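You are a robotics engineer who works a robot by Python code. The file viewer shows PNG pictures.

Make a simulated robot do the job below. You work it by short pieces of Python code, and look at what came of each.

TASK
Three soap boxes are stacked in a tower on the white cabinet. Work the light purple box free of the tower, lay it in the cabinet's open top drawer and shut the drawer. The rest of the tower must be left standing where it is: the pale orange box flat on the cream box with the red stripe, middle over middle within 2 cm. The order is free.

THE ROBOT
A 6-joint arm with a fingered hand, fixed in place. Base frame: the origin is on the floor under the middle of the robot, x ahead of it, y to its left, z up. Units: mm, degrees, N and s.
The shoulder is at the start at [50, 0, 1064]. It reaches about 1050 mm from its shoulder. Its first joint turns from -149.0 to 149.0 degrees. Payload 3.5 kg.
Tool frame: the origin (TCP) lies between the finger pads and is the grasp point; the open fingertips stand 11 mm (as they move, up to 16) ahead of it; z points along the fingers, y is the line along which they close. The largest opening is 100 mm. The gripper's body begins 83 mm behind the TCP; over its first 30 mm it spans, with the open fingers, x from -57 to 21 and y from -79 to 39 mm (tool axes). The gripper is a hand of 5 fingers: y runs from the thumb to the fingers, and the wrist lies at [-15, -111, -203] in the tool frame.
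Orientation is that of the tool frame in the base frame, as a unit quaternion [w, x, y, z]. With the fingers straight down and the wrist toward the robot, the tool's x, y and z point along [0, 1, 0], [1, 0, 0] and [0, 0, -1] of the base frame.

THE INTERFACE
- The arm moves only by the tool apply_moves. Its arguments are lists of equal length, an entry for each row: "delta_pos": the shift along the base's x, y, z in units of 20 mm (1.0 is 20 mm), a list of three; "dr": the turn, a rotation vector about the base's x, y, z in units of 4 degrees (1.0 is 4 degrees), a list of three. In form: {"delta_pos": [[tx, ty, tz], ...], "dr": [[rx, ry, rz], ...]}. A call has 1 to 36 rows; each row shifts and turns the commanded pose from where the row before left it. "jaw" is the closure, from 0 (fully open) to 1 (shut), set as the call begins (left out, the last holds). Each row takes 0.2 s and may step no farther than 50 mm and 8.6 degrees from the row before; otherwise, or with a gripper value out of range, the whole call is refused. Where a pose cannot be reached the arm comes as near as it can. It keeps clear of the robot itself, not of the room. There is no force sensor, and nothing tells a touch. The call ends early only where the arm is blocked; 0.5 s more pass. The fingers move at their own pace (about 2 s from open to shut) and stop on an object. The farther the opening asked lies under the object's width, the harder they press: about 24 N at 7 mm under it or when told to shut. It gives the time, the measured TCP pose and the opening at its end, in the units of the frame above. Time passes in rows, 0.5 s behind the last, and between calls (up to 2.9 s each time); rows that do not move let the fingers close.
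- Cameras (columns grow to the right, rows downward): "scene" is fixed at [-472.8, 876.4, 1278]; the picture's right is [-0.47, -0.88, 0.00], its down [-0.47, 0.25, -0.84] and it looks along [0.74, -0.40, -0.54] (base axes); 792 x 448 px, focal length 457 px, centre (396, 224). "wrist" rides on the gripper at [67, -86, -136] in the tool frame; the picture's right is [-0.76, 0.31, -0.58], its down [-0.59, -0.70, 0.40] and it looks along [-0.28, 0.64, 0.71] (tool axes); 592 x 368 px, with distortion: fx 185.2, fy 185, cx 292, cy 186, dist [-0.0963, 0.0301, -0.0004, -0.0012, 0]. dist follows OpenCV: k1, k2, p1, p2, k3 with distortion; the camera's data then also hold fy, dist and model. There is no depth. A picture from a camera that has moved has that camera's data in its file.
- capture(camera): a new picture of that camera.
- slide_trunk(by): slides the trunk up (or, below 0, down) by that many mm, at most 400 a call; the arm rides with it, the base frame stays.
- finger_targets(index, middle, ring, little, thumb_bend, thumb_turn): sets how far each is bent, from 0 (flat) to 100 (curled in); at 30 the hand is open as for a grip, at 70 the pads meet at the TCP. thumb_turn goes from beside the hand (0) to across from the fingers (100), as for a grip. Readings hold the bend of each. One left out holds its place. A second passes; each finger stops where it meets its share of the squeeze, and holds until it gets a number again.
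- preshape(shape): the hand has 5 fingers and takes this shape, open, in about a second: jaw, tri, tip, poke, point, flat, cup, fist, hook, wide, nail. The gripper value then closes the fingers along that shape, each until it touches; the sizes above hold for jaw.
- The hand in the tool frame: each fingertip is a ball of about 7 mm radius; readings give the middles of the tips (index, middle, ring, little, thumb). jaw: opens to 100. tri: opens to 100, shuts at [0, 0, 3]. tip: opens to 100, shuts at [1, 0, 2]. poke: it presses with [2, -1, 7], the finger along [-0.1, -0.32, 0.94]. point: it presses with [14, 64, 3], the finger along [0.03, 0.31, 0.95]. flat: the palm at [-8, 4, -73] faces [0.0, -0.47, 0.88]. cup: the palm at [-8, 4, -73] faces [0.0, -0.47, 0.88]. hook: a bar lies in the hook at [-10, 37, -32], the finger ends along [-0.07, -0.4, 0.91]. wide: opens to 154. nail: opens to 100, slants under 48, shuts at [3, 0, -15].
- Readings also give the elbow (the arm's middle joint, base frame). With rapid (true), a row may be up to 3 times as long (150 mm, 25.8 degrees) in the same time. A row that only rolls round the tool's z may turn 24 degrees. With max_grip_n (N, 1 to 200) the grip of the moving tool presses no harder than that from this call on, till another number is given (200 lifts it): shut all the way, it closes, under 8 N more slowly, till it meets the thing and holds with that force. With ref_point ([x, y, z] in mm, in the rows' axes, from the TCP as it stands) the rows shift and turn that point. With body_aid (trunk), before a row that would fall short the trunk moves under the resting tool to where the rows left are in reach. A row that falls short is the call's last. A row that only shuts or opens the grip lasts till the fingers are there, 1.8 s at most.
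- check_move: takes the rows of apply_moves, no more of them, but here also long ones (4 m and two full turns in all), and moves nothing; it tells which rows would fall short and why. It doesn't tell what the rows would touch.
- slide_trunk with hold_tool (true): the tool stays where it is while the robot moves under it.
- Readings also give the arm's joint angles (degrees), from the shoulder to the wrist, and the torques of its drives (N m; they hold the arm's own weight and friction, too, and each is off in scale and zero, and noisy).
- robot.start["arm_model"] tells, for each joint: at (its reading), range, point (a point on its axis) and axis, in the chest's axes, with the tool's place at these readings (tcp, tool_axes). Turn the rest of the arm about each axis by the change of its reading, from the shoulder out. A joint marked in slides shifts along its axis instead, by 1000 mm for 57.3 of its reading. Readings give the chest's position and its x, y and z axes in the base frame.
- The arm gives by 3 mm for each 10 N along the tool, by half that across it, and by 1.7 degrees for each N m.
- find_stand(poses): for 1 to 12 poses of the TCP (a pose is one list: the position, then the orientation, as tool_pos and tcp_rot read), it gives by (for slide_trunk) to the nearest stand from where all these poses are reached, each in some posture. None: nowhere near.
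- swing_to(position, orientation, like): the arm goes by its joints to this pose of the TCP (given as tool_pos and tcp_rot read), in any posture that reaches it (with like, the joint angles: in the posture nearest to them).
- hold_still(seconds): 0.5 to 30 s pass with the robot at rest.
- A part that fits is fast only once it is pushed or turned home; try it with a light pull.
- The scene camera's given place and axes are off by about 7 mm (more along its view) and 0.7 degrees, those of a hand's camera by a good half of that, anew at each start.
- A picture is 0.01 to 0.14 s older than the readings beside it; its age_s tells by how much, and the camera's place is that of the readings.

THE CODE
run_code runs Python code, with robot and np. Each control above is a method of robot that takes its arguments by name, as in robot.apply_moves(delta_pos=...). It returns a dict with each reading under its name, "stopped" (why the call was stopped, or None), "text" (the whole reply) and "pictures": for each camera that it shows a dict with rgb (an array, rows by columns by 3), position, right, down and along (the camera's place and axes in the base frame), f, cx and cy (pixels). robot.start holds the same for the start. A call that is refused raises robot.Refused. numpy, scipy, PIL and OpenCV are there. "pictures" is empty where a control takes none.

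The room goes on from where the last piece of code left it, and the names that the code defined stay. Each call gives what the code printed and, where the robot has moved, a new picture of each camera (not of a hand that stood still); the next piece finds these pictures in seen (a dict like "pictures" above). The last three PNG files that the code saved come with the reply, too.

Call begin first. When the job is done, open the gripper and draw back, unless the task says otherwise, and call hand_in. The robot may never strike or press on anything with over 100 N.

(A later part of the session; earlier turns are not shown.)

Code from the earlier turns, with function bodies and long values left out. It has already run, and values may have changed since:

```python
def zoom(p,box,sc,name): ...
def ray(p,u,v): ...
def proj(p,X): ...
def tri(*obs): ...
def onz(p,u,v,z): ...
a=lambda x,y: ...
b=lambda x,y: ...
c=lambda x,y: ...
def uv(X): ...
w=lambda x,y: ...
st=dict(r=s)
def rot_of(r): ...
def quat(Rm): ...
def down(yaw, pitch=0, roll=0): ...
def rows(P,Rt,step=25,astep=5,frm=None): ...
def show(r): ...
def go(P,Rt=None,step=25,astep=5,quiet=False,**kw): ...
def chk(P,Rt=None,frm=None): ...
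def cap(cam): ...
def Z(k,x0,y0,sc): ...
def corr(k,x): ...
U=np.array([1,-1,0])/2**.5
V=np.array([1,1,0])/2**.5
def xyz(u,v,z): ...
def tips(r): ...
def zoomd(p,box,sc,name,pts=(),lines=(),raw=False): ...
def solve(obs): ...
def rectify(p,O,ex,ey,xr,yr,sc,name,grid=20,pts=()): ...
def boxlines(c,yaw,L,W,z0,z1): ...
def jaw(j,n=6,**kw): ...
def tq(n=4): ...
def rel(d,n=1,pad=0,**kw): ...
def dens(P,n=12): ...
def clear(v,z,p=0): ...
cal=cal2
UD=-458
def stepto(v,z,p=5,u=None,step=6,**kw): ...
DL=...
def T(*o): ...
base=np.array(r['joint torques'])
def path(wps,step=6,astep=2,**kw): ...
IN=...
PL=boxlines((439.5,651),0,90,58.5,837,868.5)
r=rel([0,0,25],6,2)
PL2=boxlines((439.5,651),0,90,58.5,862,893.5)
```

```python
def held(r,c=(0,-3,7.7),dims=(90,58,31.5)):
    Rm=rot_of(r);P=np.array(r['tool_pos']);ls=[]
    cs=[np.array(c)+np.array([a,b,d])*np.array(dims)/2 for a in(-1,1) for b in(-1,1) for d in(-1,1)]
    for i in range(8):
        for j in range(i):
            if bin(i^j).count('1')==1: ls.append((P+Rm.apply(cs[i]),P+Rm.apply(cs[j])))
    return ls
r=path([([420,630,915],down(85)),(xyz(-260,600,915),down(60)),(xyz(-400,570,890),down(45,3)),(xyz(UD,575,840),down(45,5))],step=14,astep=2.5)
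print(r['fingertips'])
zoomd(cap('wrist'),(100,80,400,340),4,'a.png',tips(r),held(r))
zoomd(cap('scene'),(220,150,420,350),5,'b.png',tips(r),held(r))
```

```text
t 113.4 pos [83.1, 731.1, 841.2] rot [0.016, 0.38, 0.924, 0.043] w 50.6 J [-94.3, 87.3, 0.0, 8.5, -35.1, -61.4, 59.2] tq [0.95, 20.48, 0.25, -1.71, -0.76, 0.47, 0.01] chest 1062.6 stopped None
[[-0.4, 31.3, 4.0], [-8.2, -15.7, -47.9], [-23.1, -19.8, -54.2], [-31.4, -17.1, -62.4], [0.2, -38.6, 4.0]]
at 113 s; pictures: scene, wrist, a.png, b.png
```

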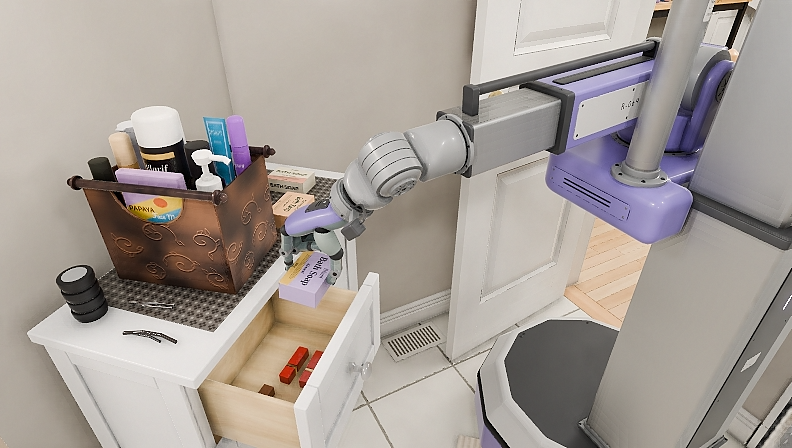

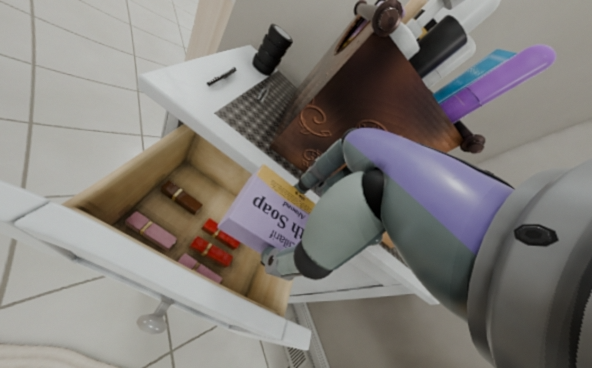

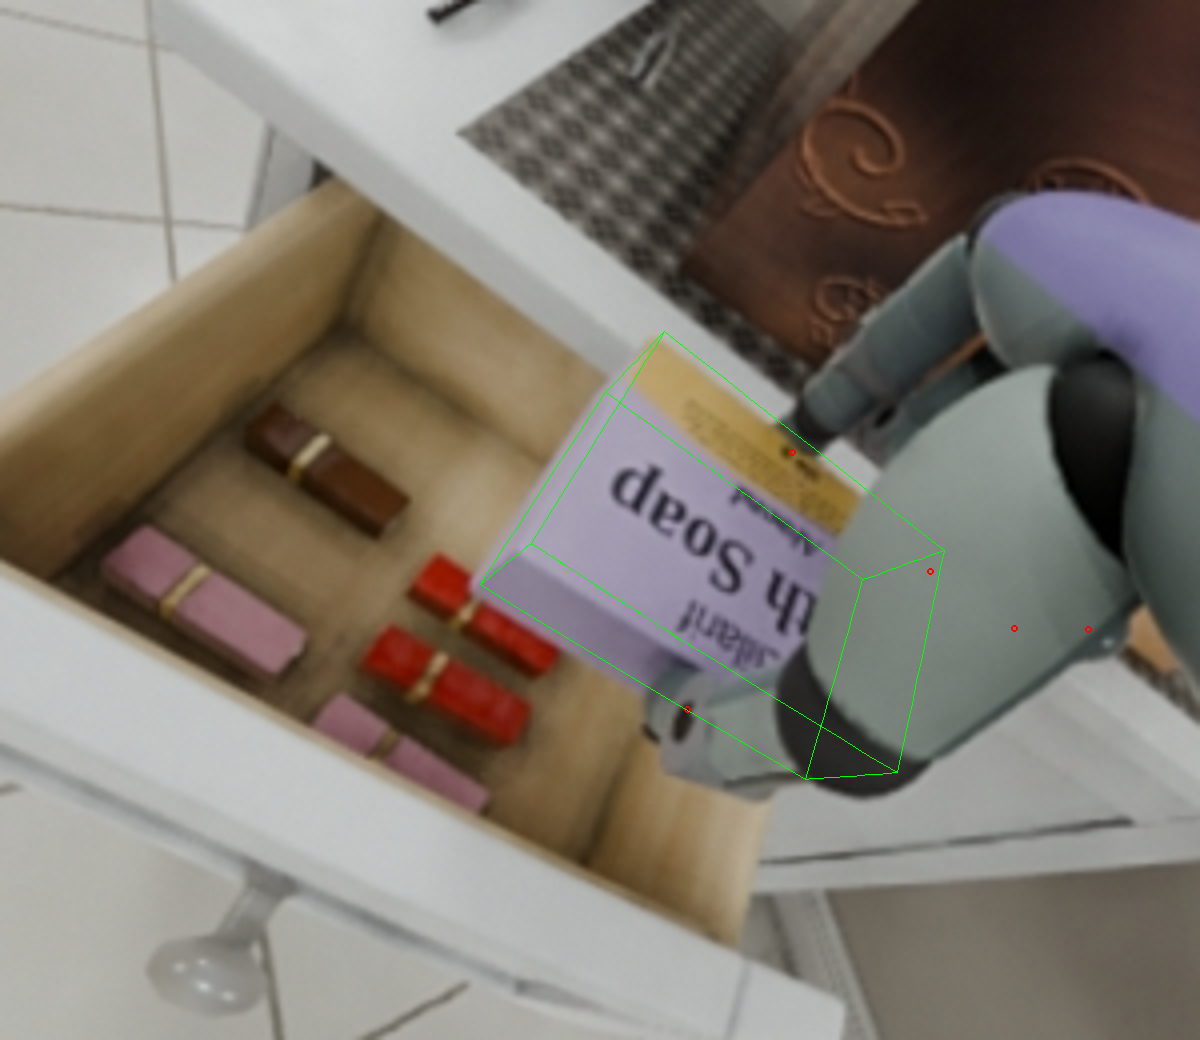

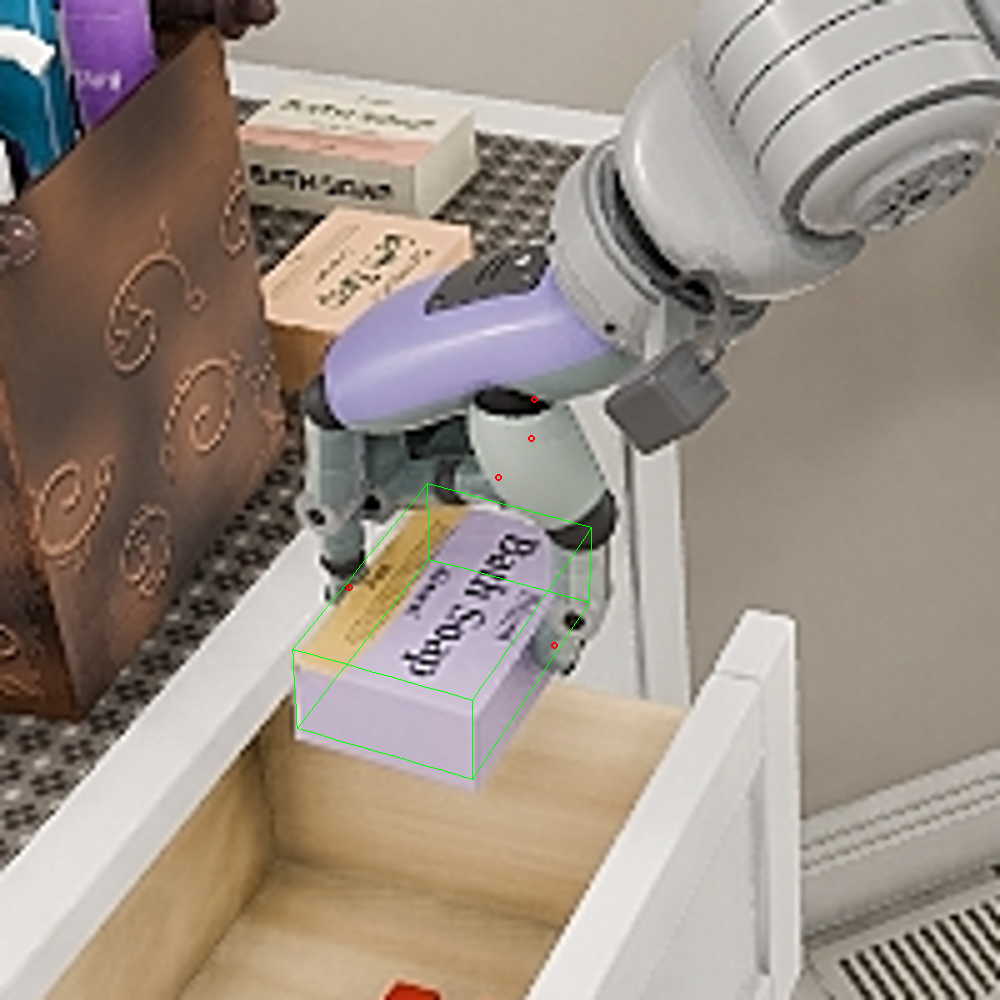

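```python
w_ref=cap('wrist')
r=path([(xyz(UD,v,z),down(45,5)) for v,z in [(581,795),(587,770),(591,750)]],step=8)
r=path([(xyz(UD,v,z),down(45,5)) for v,z in [(594,735),(596,720),(598,705),(601,692),(610,682),(624,674)]],step=6)
r=stepto(640,670,step=5)
print(r['fingertips'])
zoomd(cap('wrist'),(100,80,400,340),4,'a.png',tips(r),held(r))
zoomd(cap('scene'),(210,250,390,410),6,'b.png',tips(r),held(r))
```

```text
t 116.4 pos [94.1, 740.3, 748.3] rot [0.016, 0.386, 0.921, 0.042] w 50.6 J [-93.3, 79.2, 0.0, 9.7, -38.0, -54.7, 64.5] tq [0.4, 20.42, 0.38, -6.78, -0.78, 0.32, 0.05] chest 1062.6 stopped None
t 120.4 pos [115.9, 765.2, 674.9] rot [0.016, 0.381, 0.924, 0.037] w 51.1 J [-91.1, 73.7, 0.0, 12.1, -39.2, -49.2, 65.7] tq [0.54, 21.29, 0.37, -10.65, -0.81, 0.35, 0.11] chest 1062.6 stopped None
[-459.  640.  670.] w 51.0 tq [-0.43, 22.01, 0.53, -10.92, -0.86, 0.25, 0.13] None
[[-0.4, 31.3, 4.0], [-8.6, -14.6, -49.1], [-22.9, -19.0, -54.8], [-31.4, -17.1, -62.4], [0.1, -37.2, 3.2]]
at 122 s; pictures: scene, wrist, a.png, b.png
```

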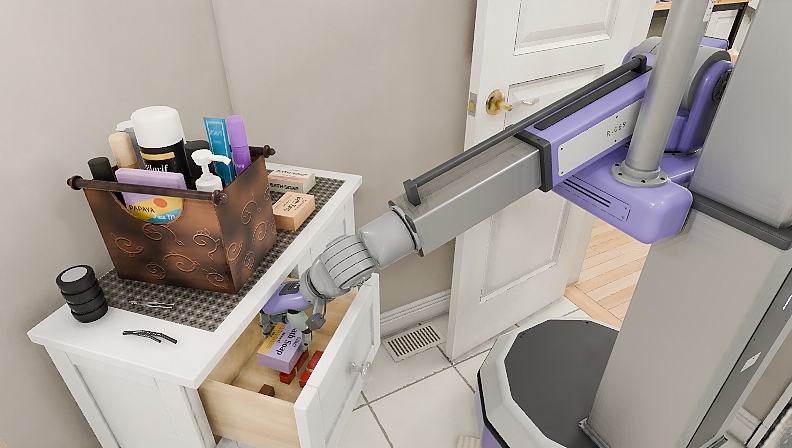

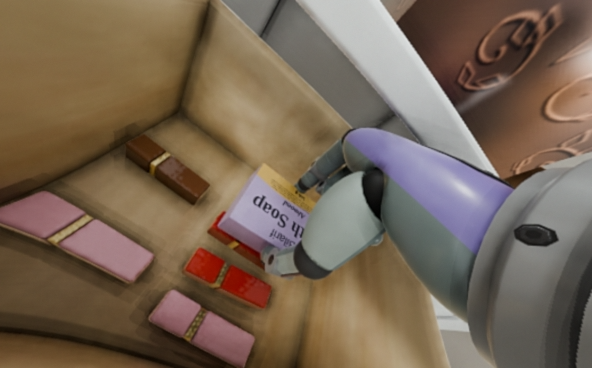

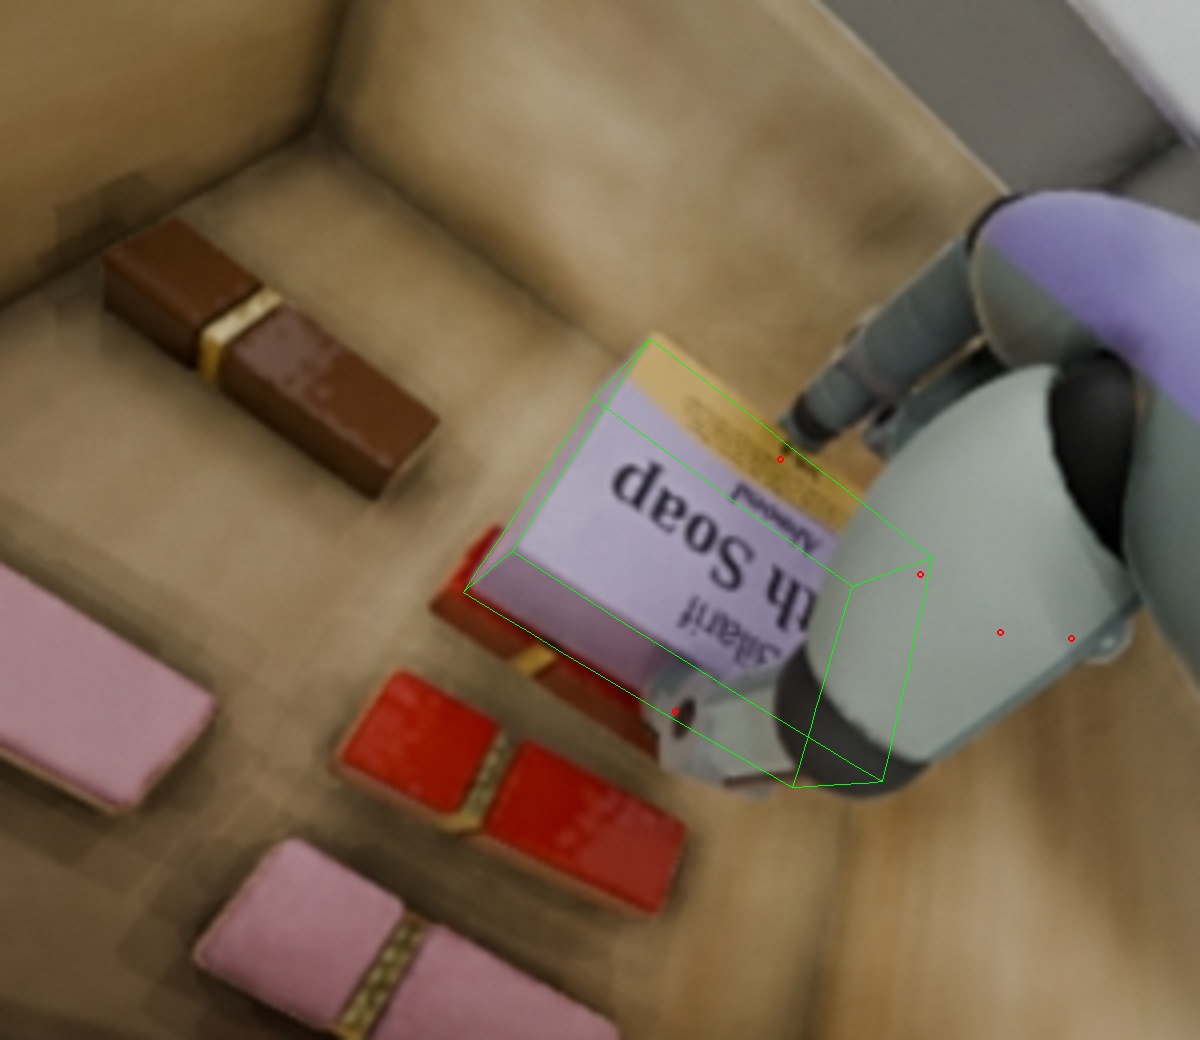

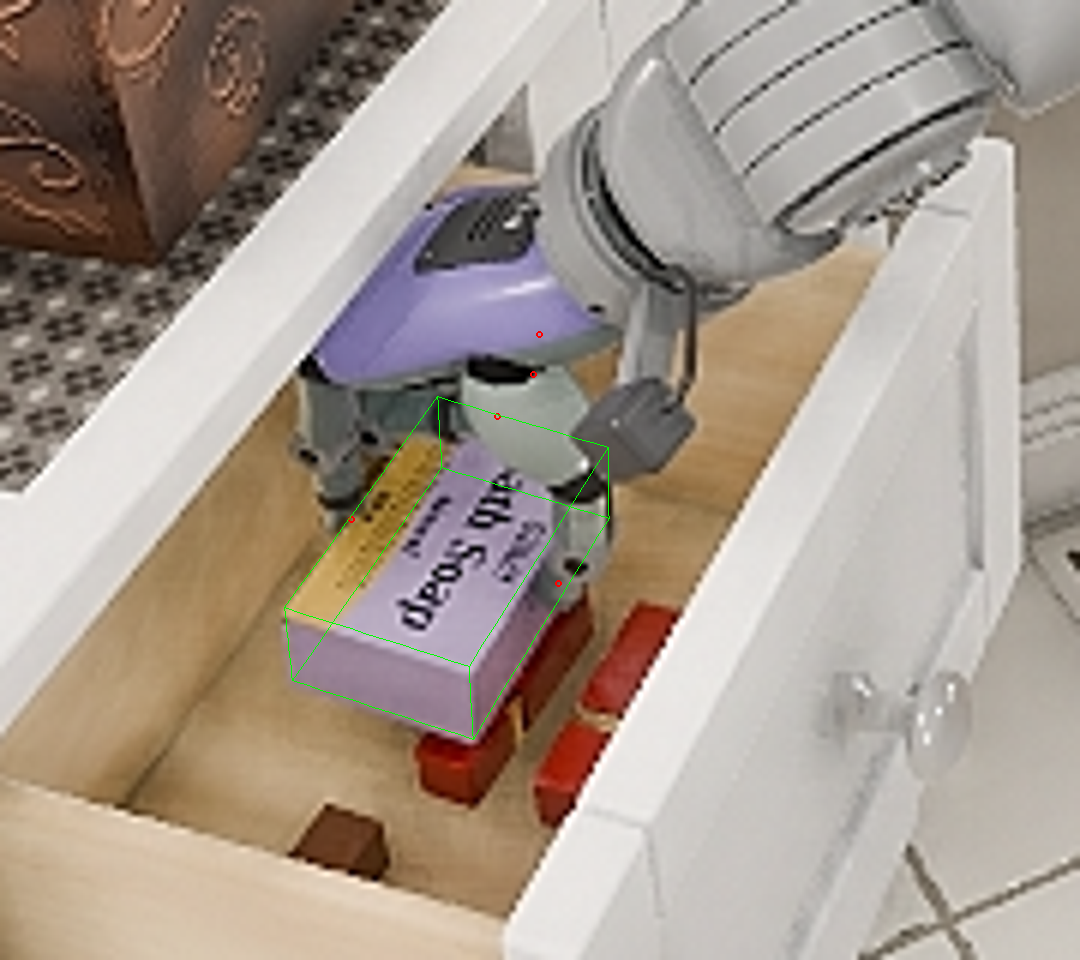

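```python
for v,z in ((650,666),(658,664),(663,663),(667,661)):
    r=stepto(v,z,step=4)
    t=r['joint torques']
    if abs(t[5]-0.33)>0.3 or t[1]>24 or t[0]>2.2: print('touch?');break
zoomd(cap('wrist'),(100,80,400,340),4,'a.png',tips(r),held(r))
zoomd(cap('scene'),(210,250,390,410),6,'b.png')
```

```text
[-457.  649.  668.] w 51.0 tq [0.5, 22.2, 0.21, -10.67, -0.77, 0.36, 0.05] None
[-458.  658.  665.] w 50.9 tq [1.52, 19.94, 0.37, -8.27, -0.6, 0.24, -0.02] None
[-457.  664.  663.] w 51.2 tq [1.71, 16.7, 0.28, -5.73, -0.36, 0.03, -0.09] None
touch?
at 124 s; pictures: scene, wrist, a.png, b.png
```

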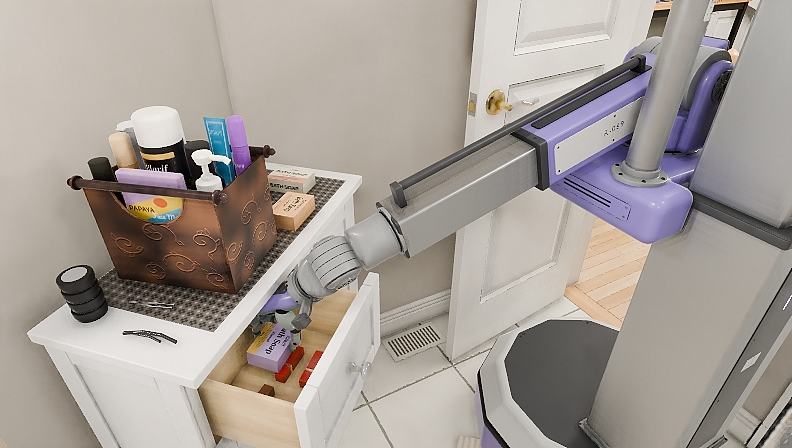

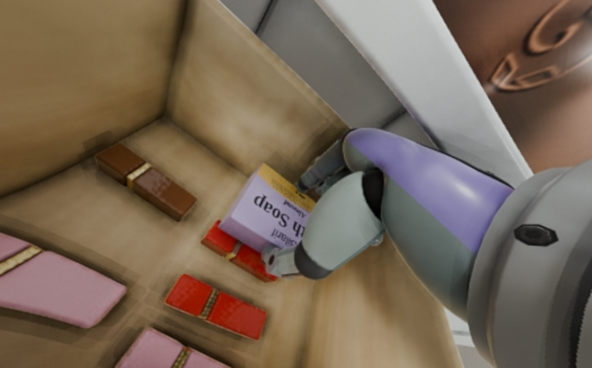

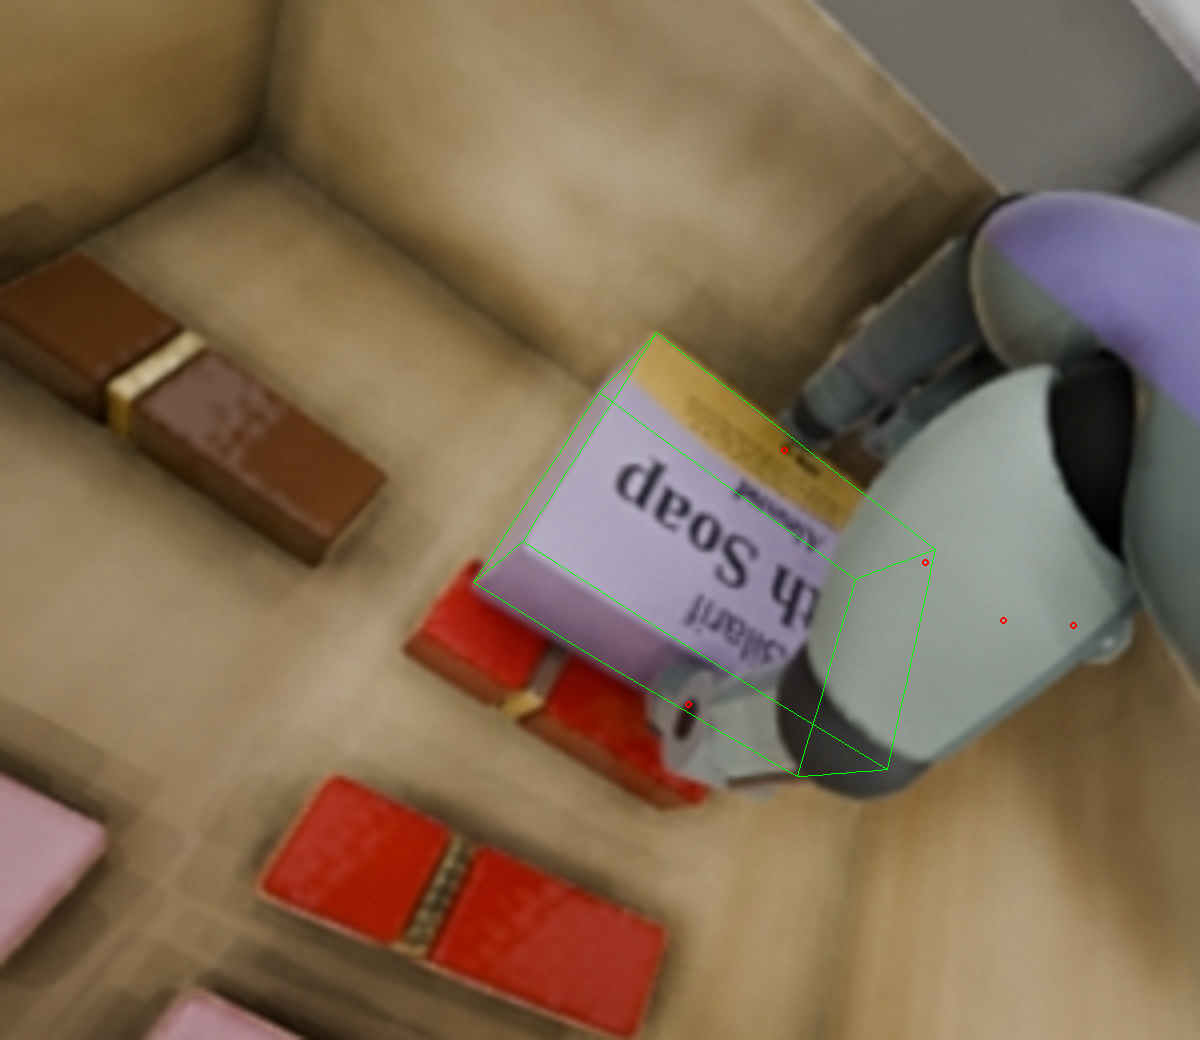

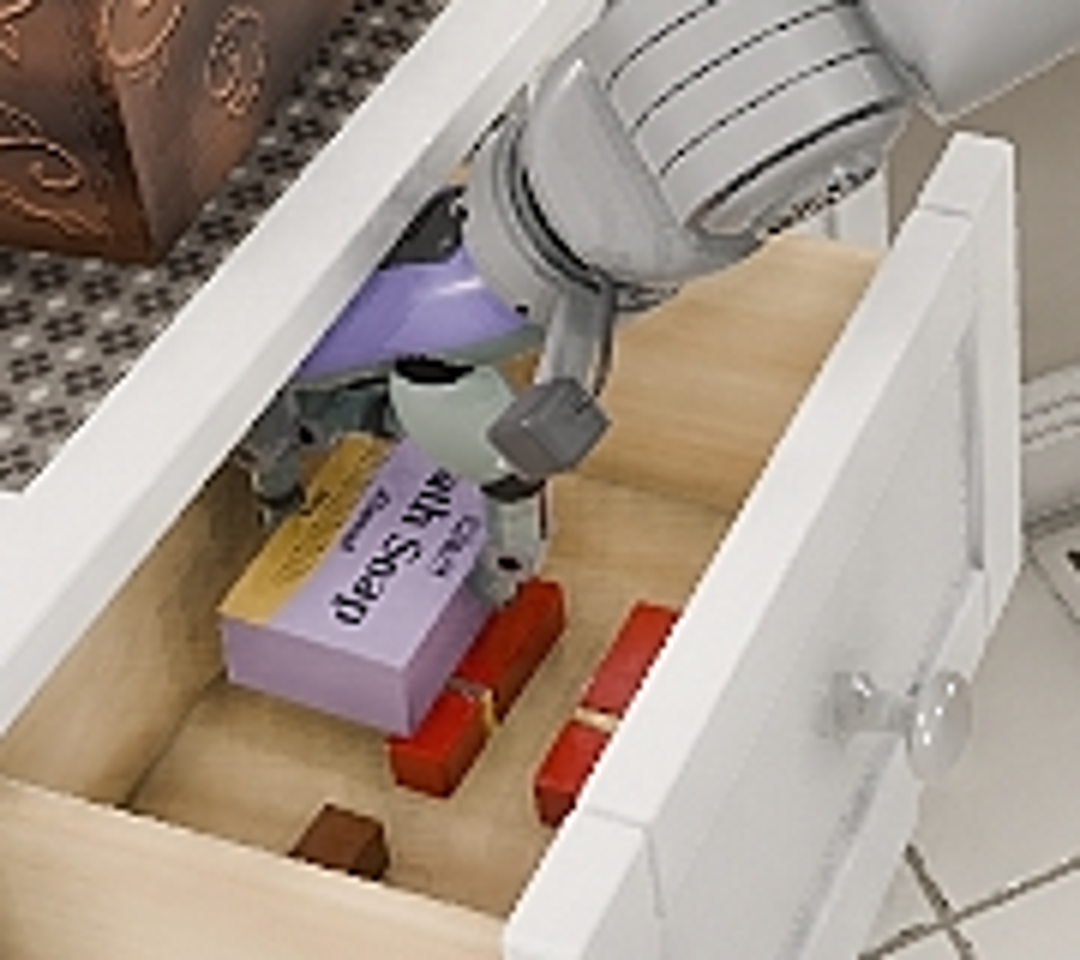

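```python
def uvz(p,u,v,z):
    X=onz(corr(p,cal),u,v,z);return np.array([X@U,X@V,z]).round(1)
wq=cap('wrist');sq=cap('scene')
print(T((wq,100+474/4-.5,80+560/4-.5),(sq,210+388/6-.5,250+743/6-.5)))
print(T((wq,100+404/4-.5,80+649/4-.5),(sq,210+447/6-.5,250+797/6-.5)))
for i in range(3):
    r=robot.apply_moves(delta_pos=[(-V*2/20).tolist()]*2+[[0,0,0]],dr=[[0,0,0]]*3);st['r']=r
    print(uv(r['tool_pos']),r['width'],r['joint torques'])
    if r['joint torques'][1]<10: break
zoomd(cap('wrist'),(100,80,400,340),4,'a.png',tips(r),held(r))
zoomd(cap('scene'),(210,250,390,410),6,'b.png')
```

```text
(array([-504.4,  639.8,  632.7]), [0.8, 0.8])
(array([-505.1,  622.2,  615.7]), [0.4, 0.4])
[-457.  661.  663.] 51.2 [-0.72, 14.18, 0.51, -9.59, -0.06, -0.21, -0.07]
[-458.  656.  663.] 51.2 [-0.81, 14.76, 0.38, -8.8, -0.05, -0.16, -0.06]
[-456.  652.  664.] 51.2 [-1.07, 15.21, 0.33, -7.7, 0.12, -0.13, -0.08]
at 127 s; pictures: scene, wrist, a.png, b.png
```

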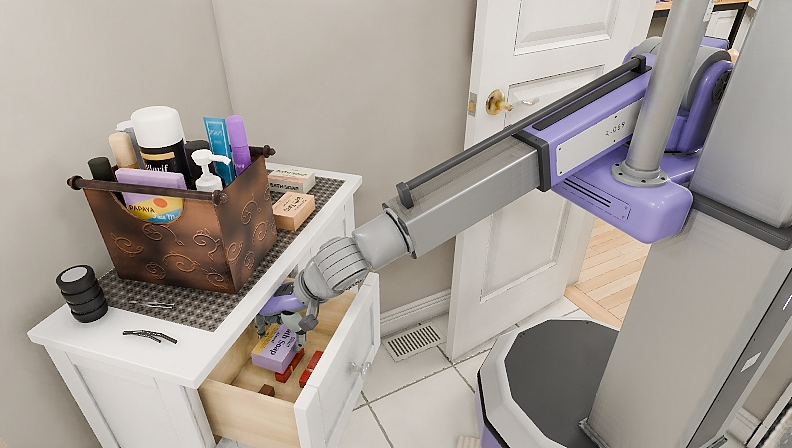

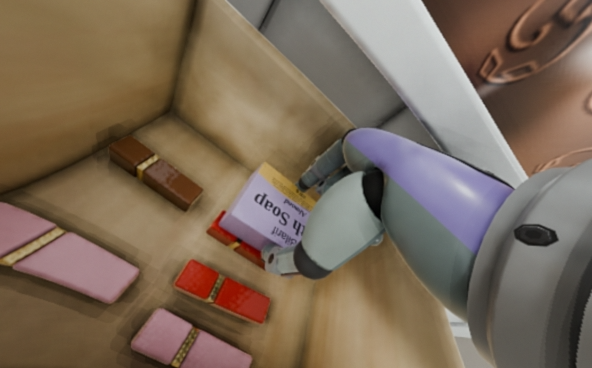

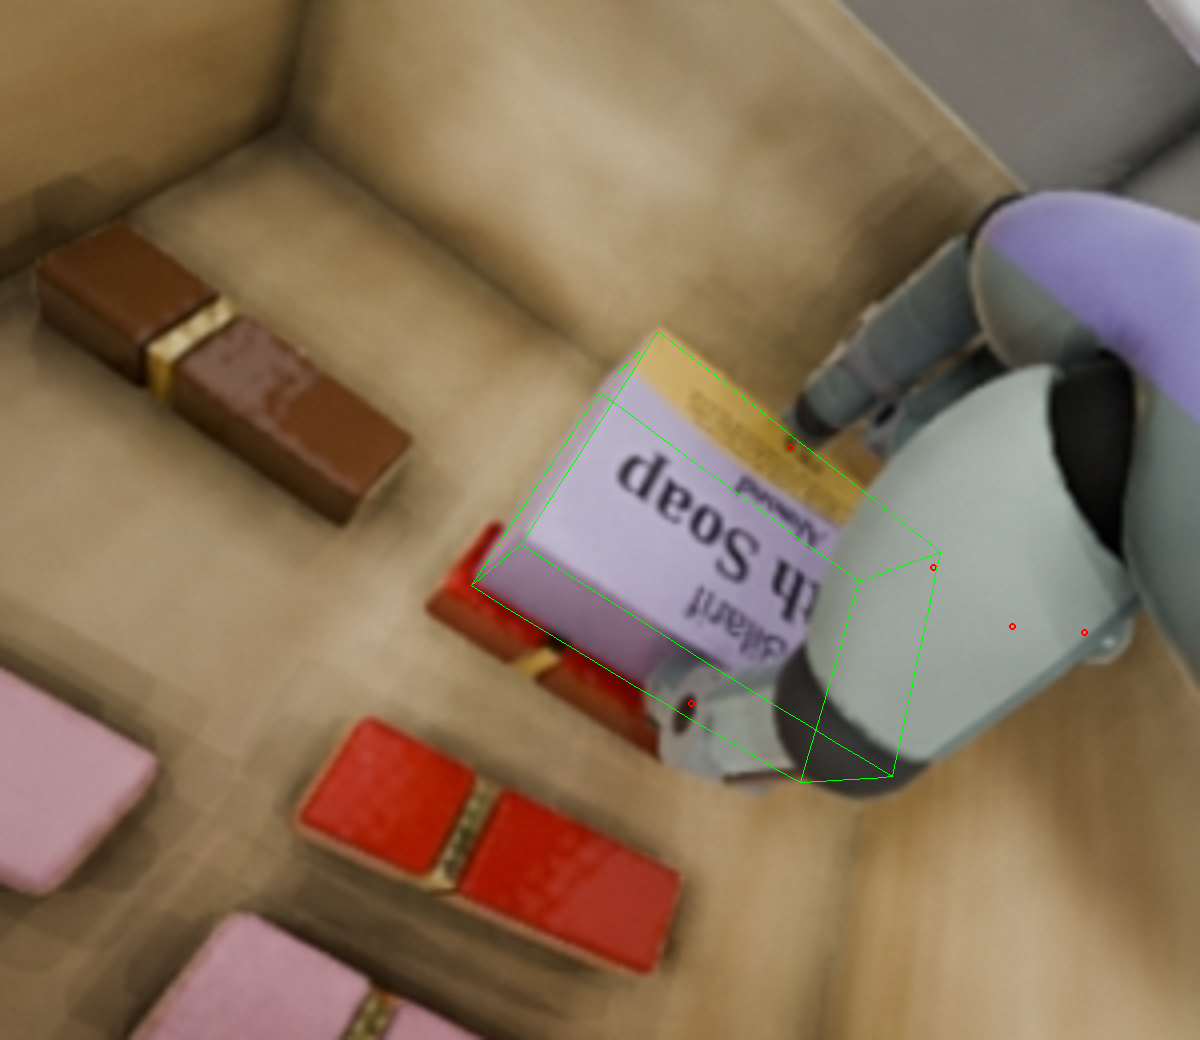

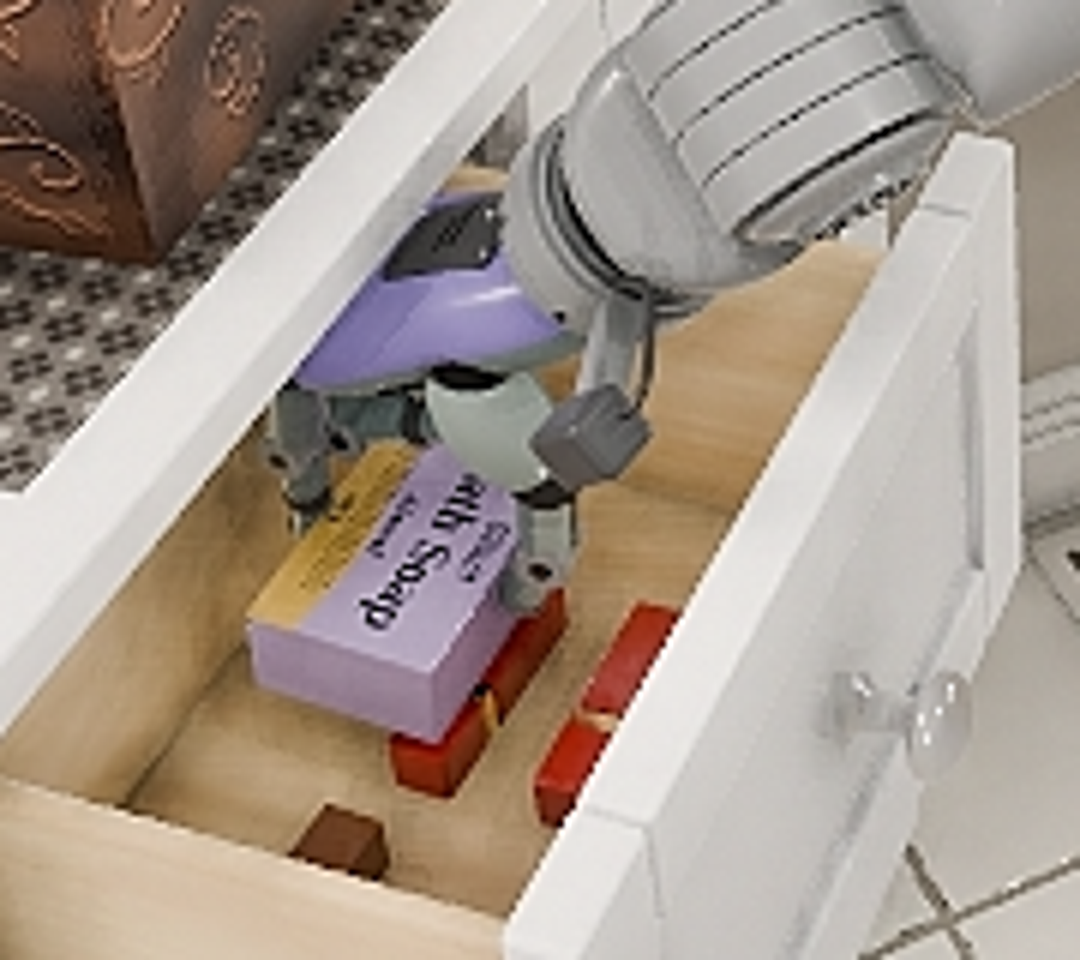

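```python
def edge(ve,ze,p,**kw):
    c_,s_=np.cos(np.radians(p)),np.sin(np.radians(p))
    v=ve+32*c_-24*s_;z=ze+32*s_+24*c_
    return stepto(v,z,p,step=3,**kw)
r=rel([0,0,4],2,1)
r=edge(624,641,8)
r=edge(627,641,11)
r=edge(631,641,13)
zoomd(cap('scene'),(210,230,410,410),5.5,'b.png')
zoomd(cap('wrist'),(100,80,400,340),4,'a.png',tips(r),held(r))
```

```text
t 127.6 pos [137.9, 784.5, 664.4] rot [0.017, 0.385, 0.922, 0.041] w 51.2 J [-89.4, 73.2, 0.0, 13.2, -39.7, -47.8, 65.4] tq [-0.1, 20.93, 0.43, -10.63, -0.81, 0.32, 0.08] chest 1062.5 stopped None
[-459.  653.  670.] w 50.8 tq [0.08, 21.11, 0.39, -10.35, -0.89, 0.32, 0.15] None
[-457.  652.  671.] w 50.8 tq [0.22, 21.19, 0.47, -10.3, -0.88, 0.32, 0.11] None
[-458.  657.  670.] w 50.8 tq [1.09, 21.28, 0.48, -11.27, -0.93, 0.22, 0.14] None
at 130 s; pictures: scene, wrist, b.png, a.png
```

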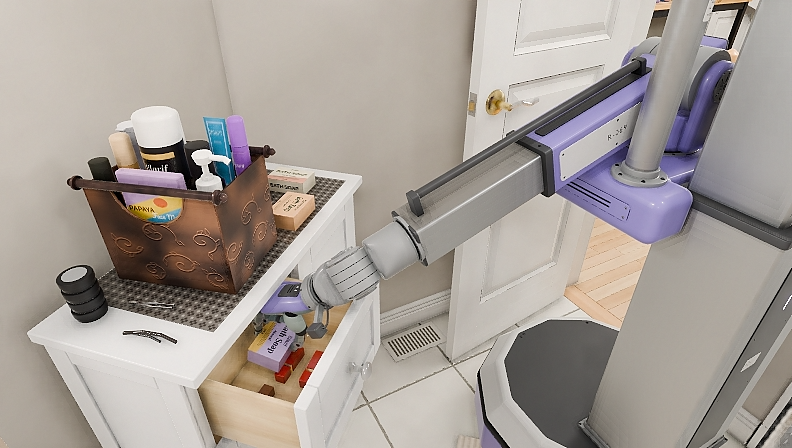

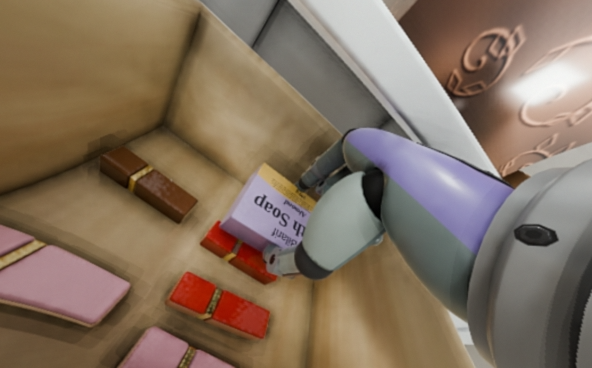

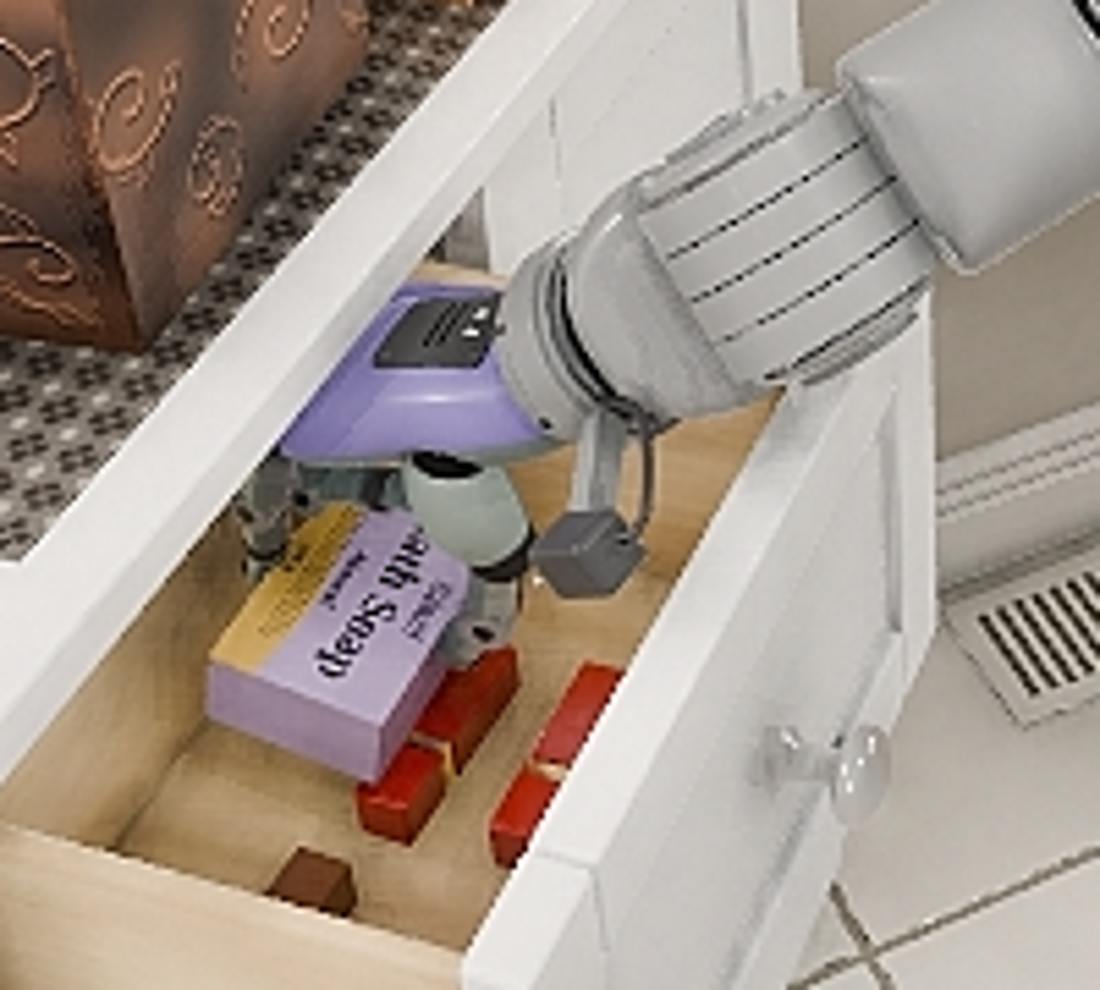

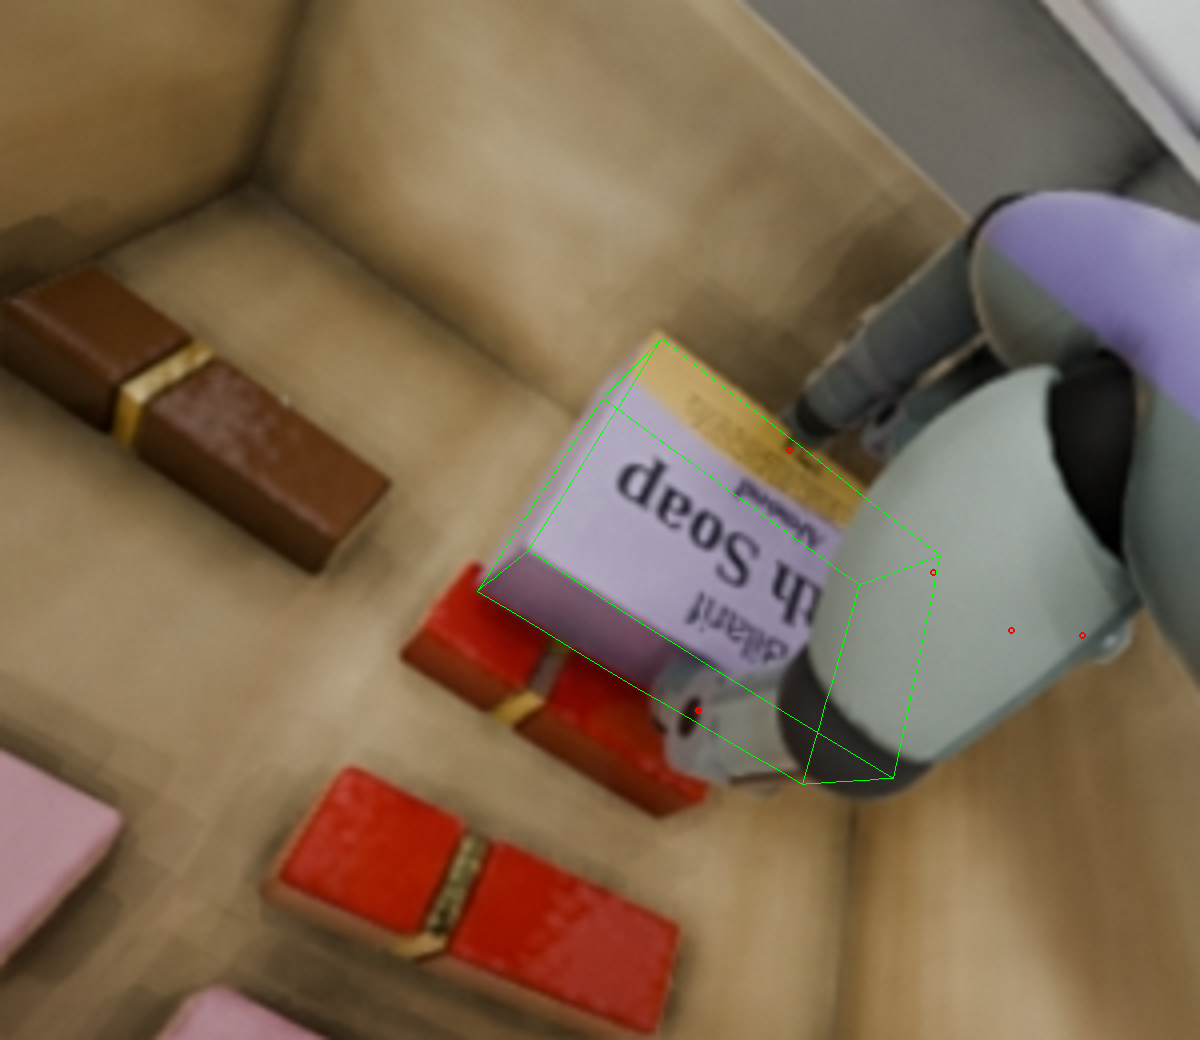

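```python
def nudge(dv=0,dz=0,du=0,n=1):
    d=(V*dv+U*du+np.array([0,0,dz]))/20/n
    r=robot.apply_moves(delta_pos=[d.tolist()]*n+[[0,0,0]],dr=[[0,0,0]]*(n+1));st['r']=r
    P=np.array(r['tool_pos']);print(np.round([P@U,P@V,P[2]],1),r['width'],r['joint torques'],r['stopped']);return r
for i in range(4):
    r=nudge(3,-0.2)
    t=r['joint torques']
    if abs(t[5]-0.3)>0.25 or abs(t[1]-21.6)>2 or t[0]>2.0: print('touch?');break
zoomd(cap('scene'),(210,250,390,410),6,'b.png')
zoomd(cap('wrist'),(160,120,360,320),5,'a.png')
```

```text
[-458.9  659.3  670.2] 50.8 [0.74, 21.85, 0.55, -11.65, -0.79, 0.21, 0.01] None
[-459.3  663.   670.4] 50.8 [1.42, 21.04, 0.55, -11.66, -0.94, 0.24, 0.13] None
[-459.4  665.   670.4] 50.8 [0.43, 22.19, 0.19, -11.57, -0.85, 0.26, 0.06] None
[-458.1  668.5  669.1] 50.8 [1.04, 22.43, 0.38, -11.27, -0.77, 0.23, 0.03] None
at 133 s; pictures: scene, wrist, b.png, a.png
```

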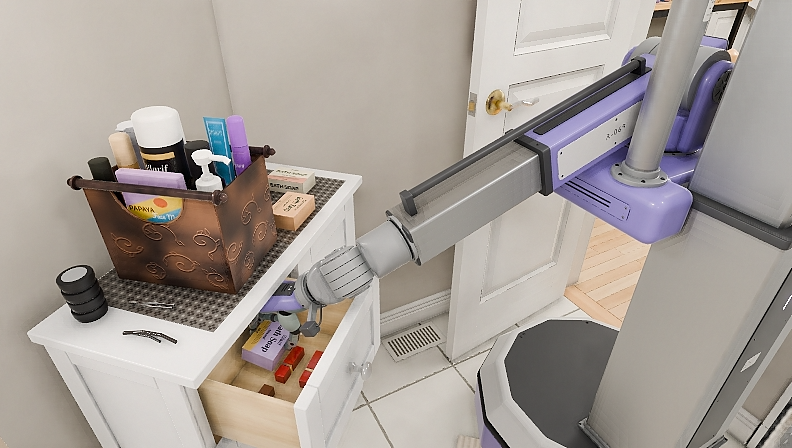

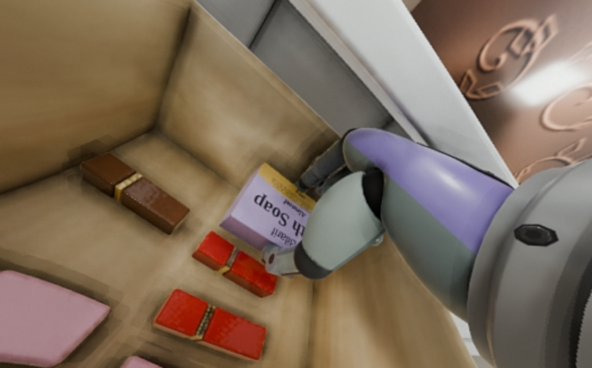

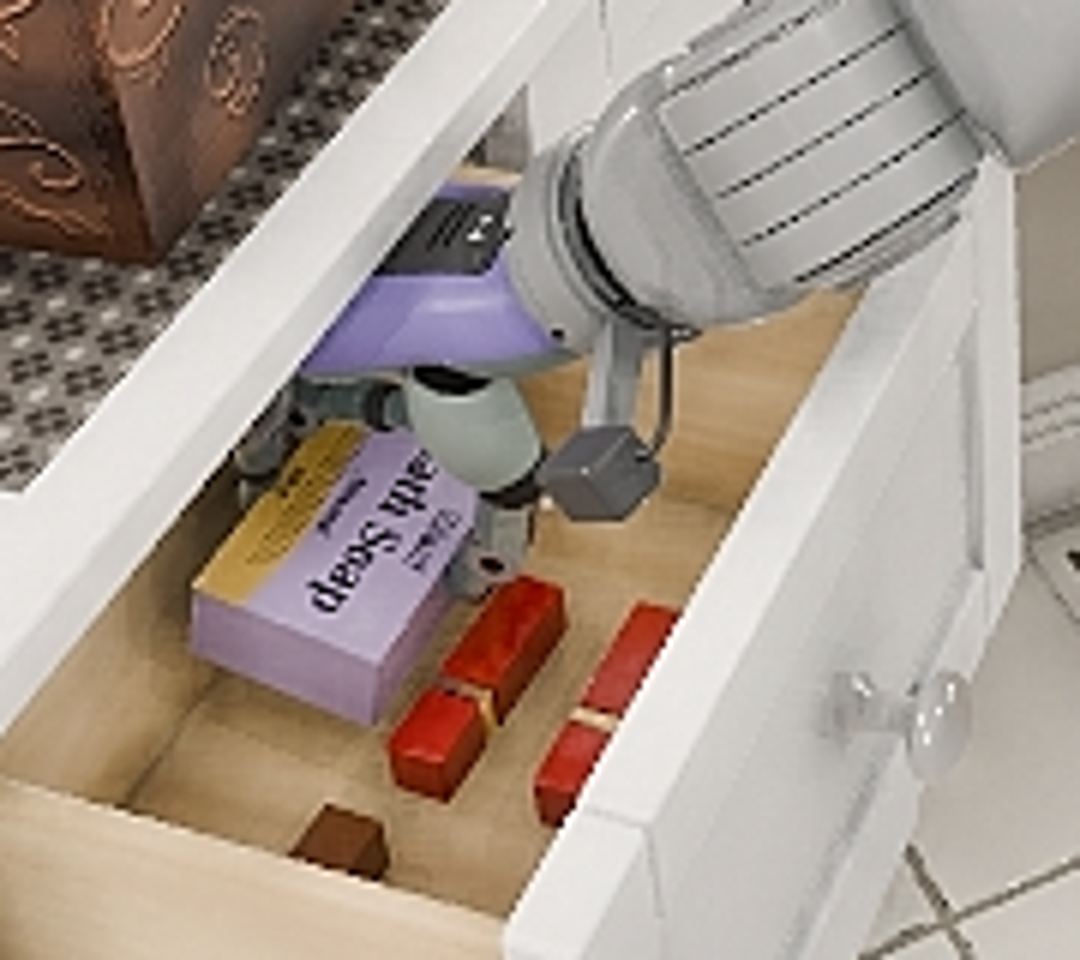

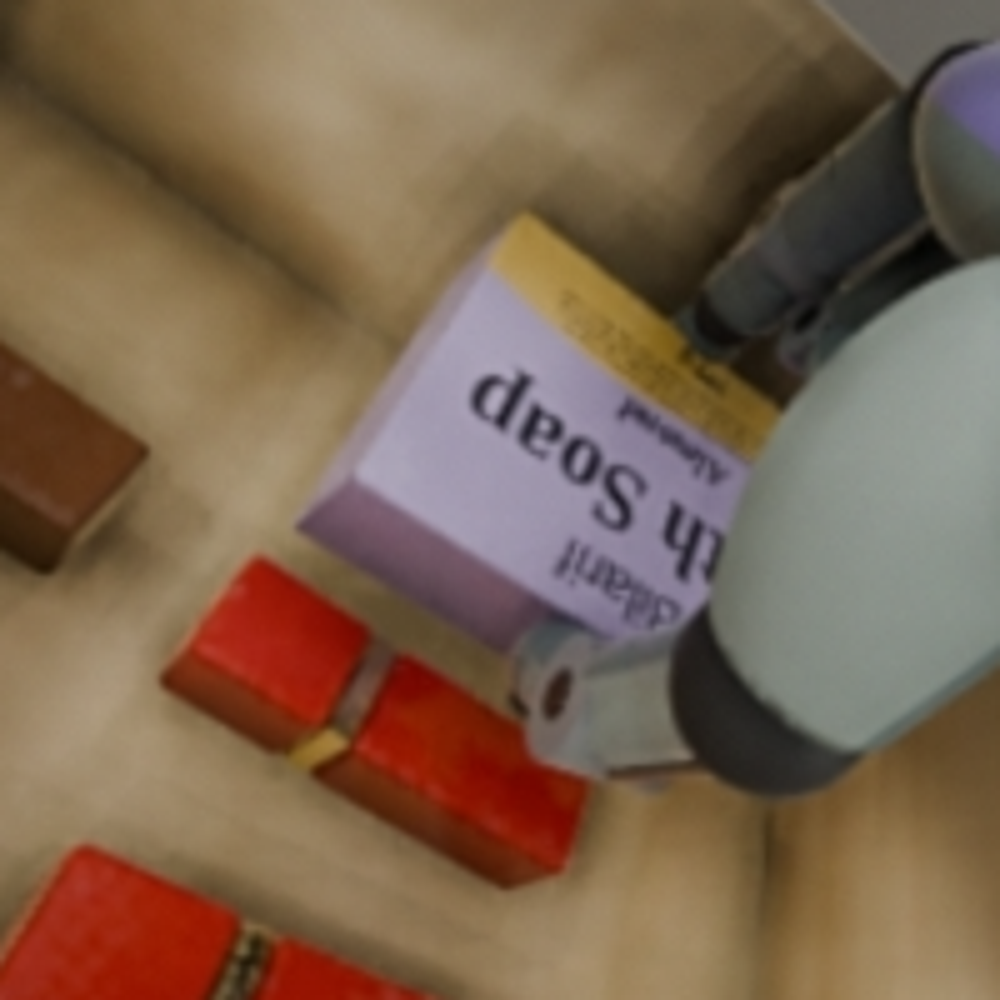

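```python
def ok(r):
    t=r['joint torques'];return not(abs(t[5]-0.3)>0.3 or abs(t[1]-21.8)>2.5 or abs(t[0]-0.6)>1.6)
for ve,ze,p in ((642.5,637,11),(642,633,9),(641,629,7),(636,628,6),(631,628,5)):
    r=edge(ve,ze,p)
    if not ok(r): print('touch?');break
zoomd(cap('scene'),(210,250,390,410),6,'b.png')
zoomd(cap('wrist'),(160,120,360,320),5,'a.png')
```

```text
[-459.  669.  668.] w 50.8 tq [-0.03, 21.97, 0.38, -11.3, -0.88, 0.26, 0.1] None
[-456.  670.  661.] w 50.8 tq [0.96, 21.47, 0.3, -11.17, -0.74, 0.29, 0.03] None
[-460.  669.  657.] w 50.8 tq [1.04, 22.79, 0.3, -11.53, -0.72, 0.29, 0.04] None
[-457.  667.  655.] w 50.8 tq [-0.06, 21.71, 0.12, -10.92, -0.84, 0.35, 0.11] None
[-459.  660.  655.] w 50.8 tq [1.21, 21.76, 0.53, -11.03, -0.74, 0.3, 0.02] None
at 137 s; pictures: scene, wrist, b.png, a.png
```

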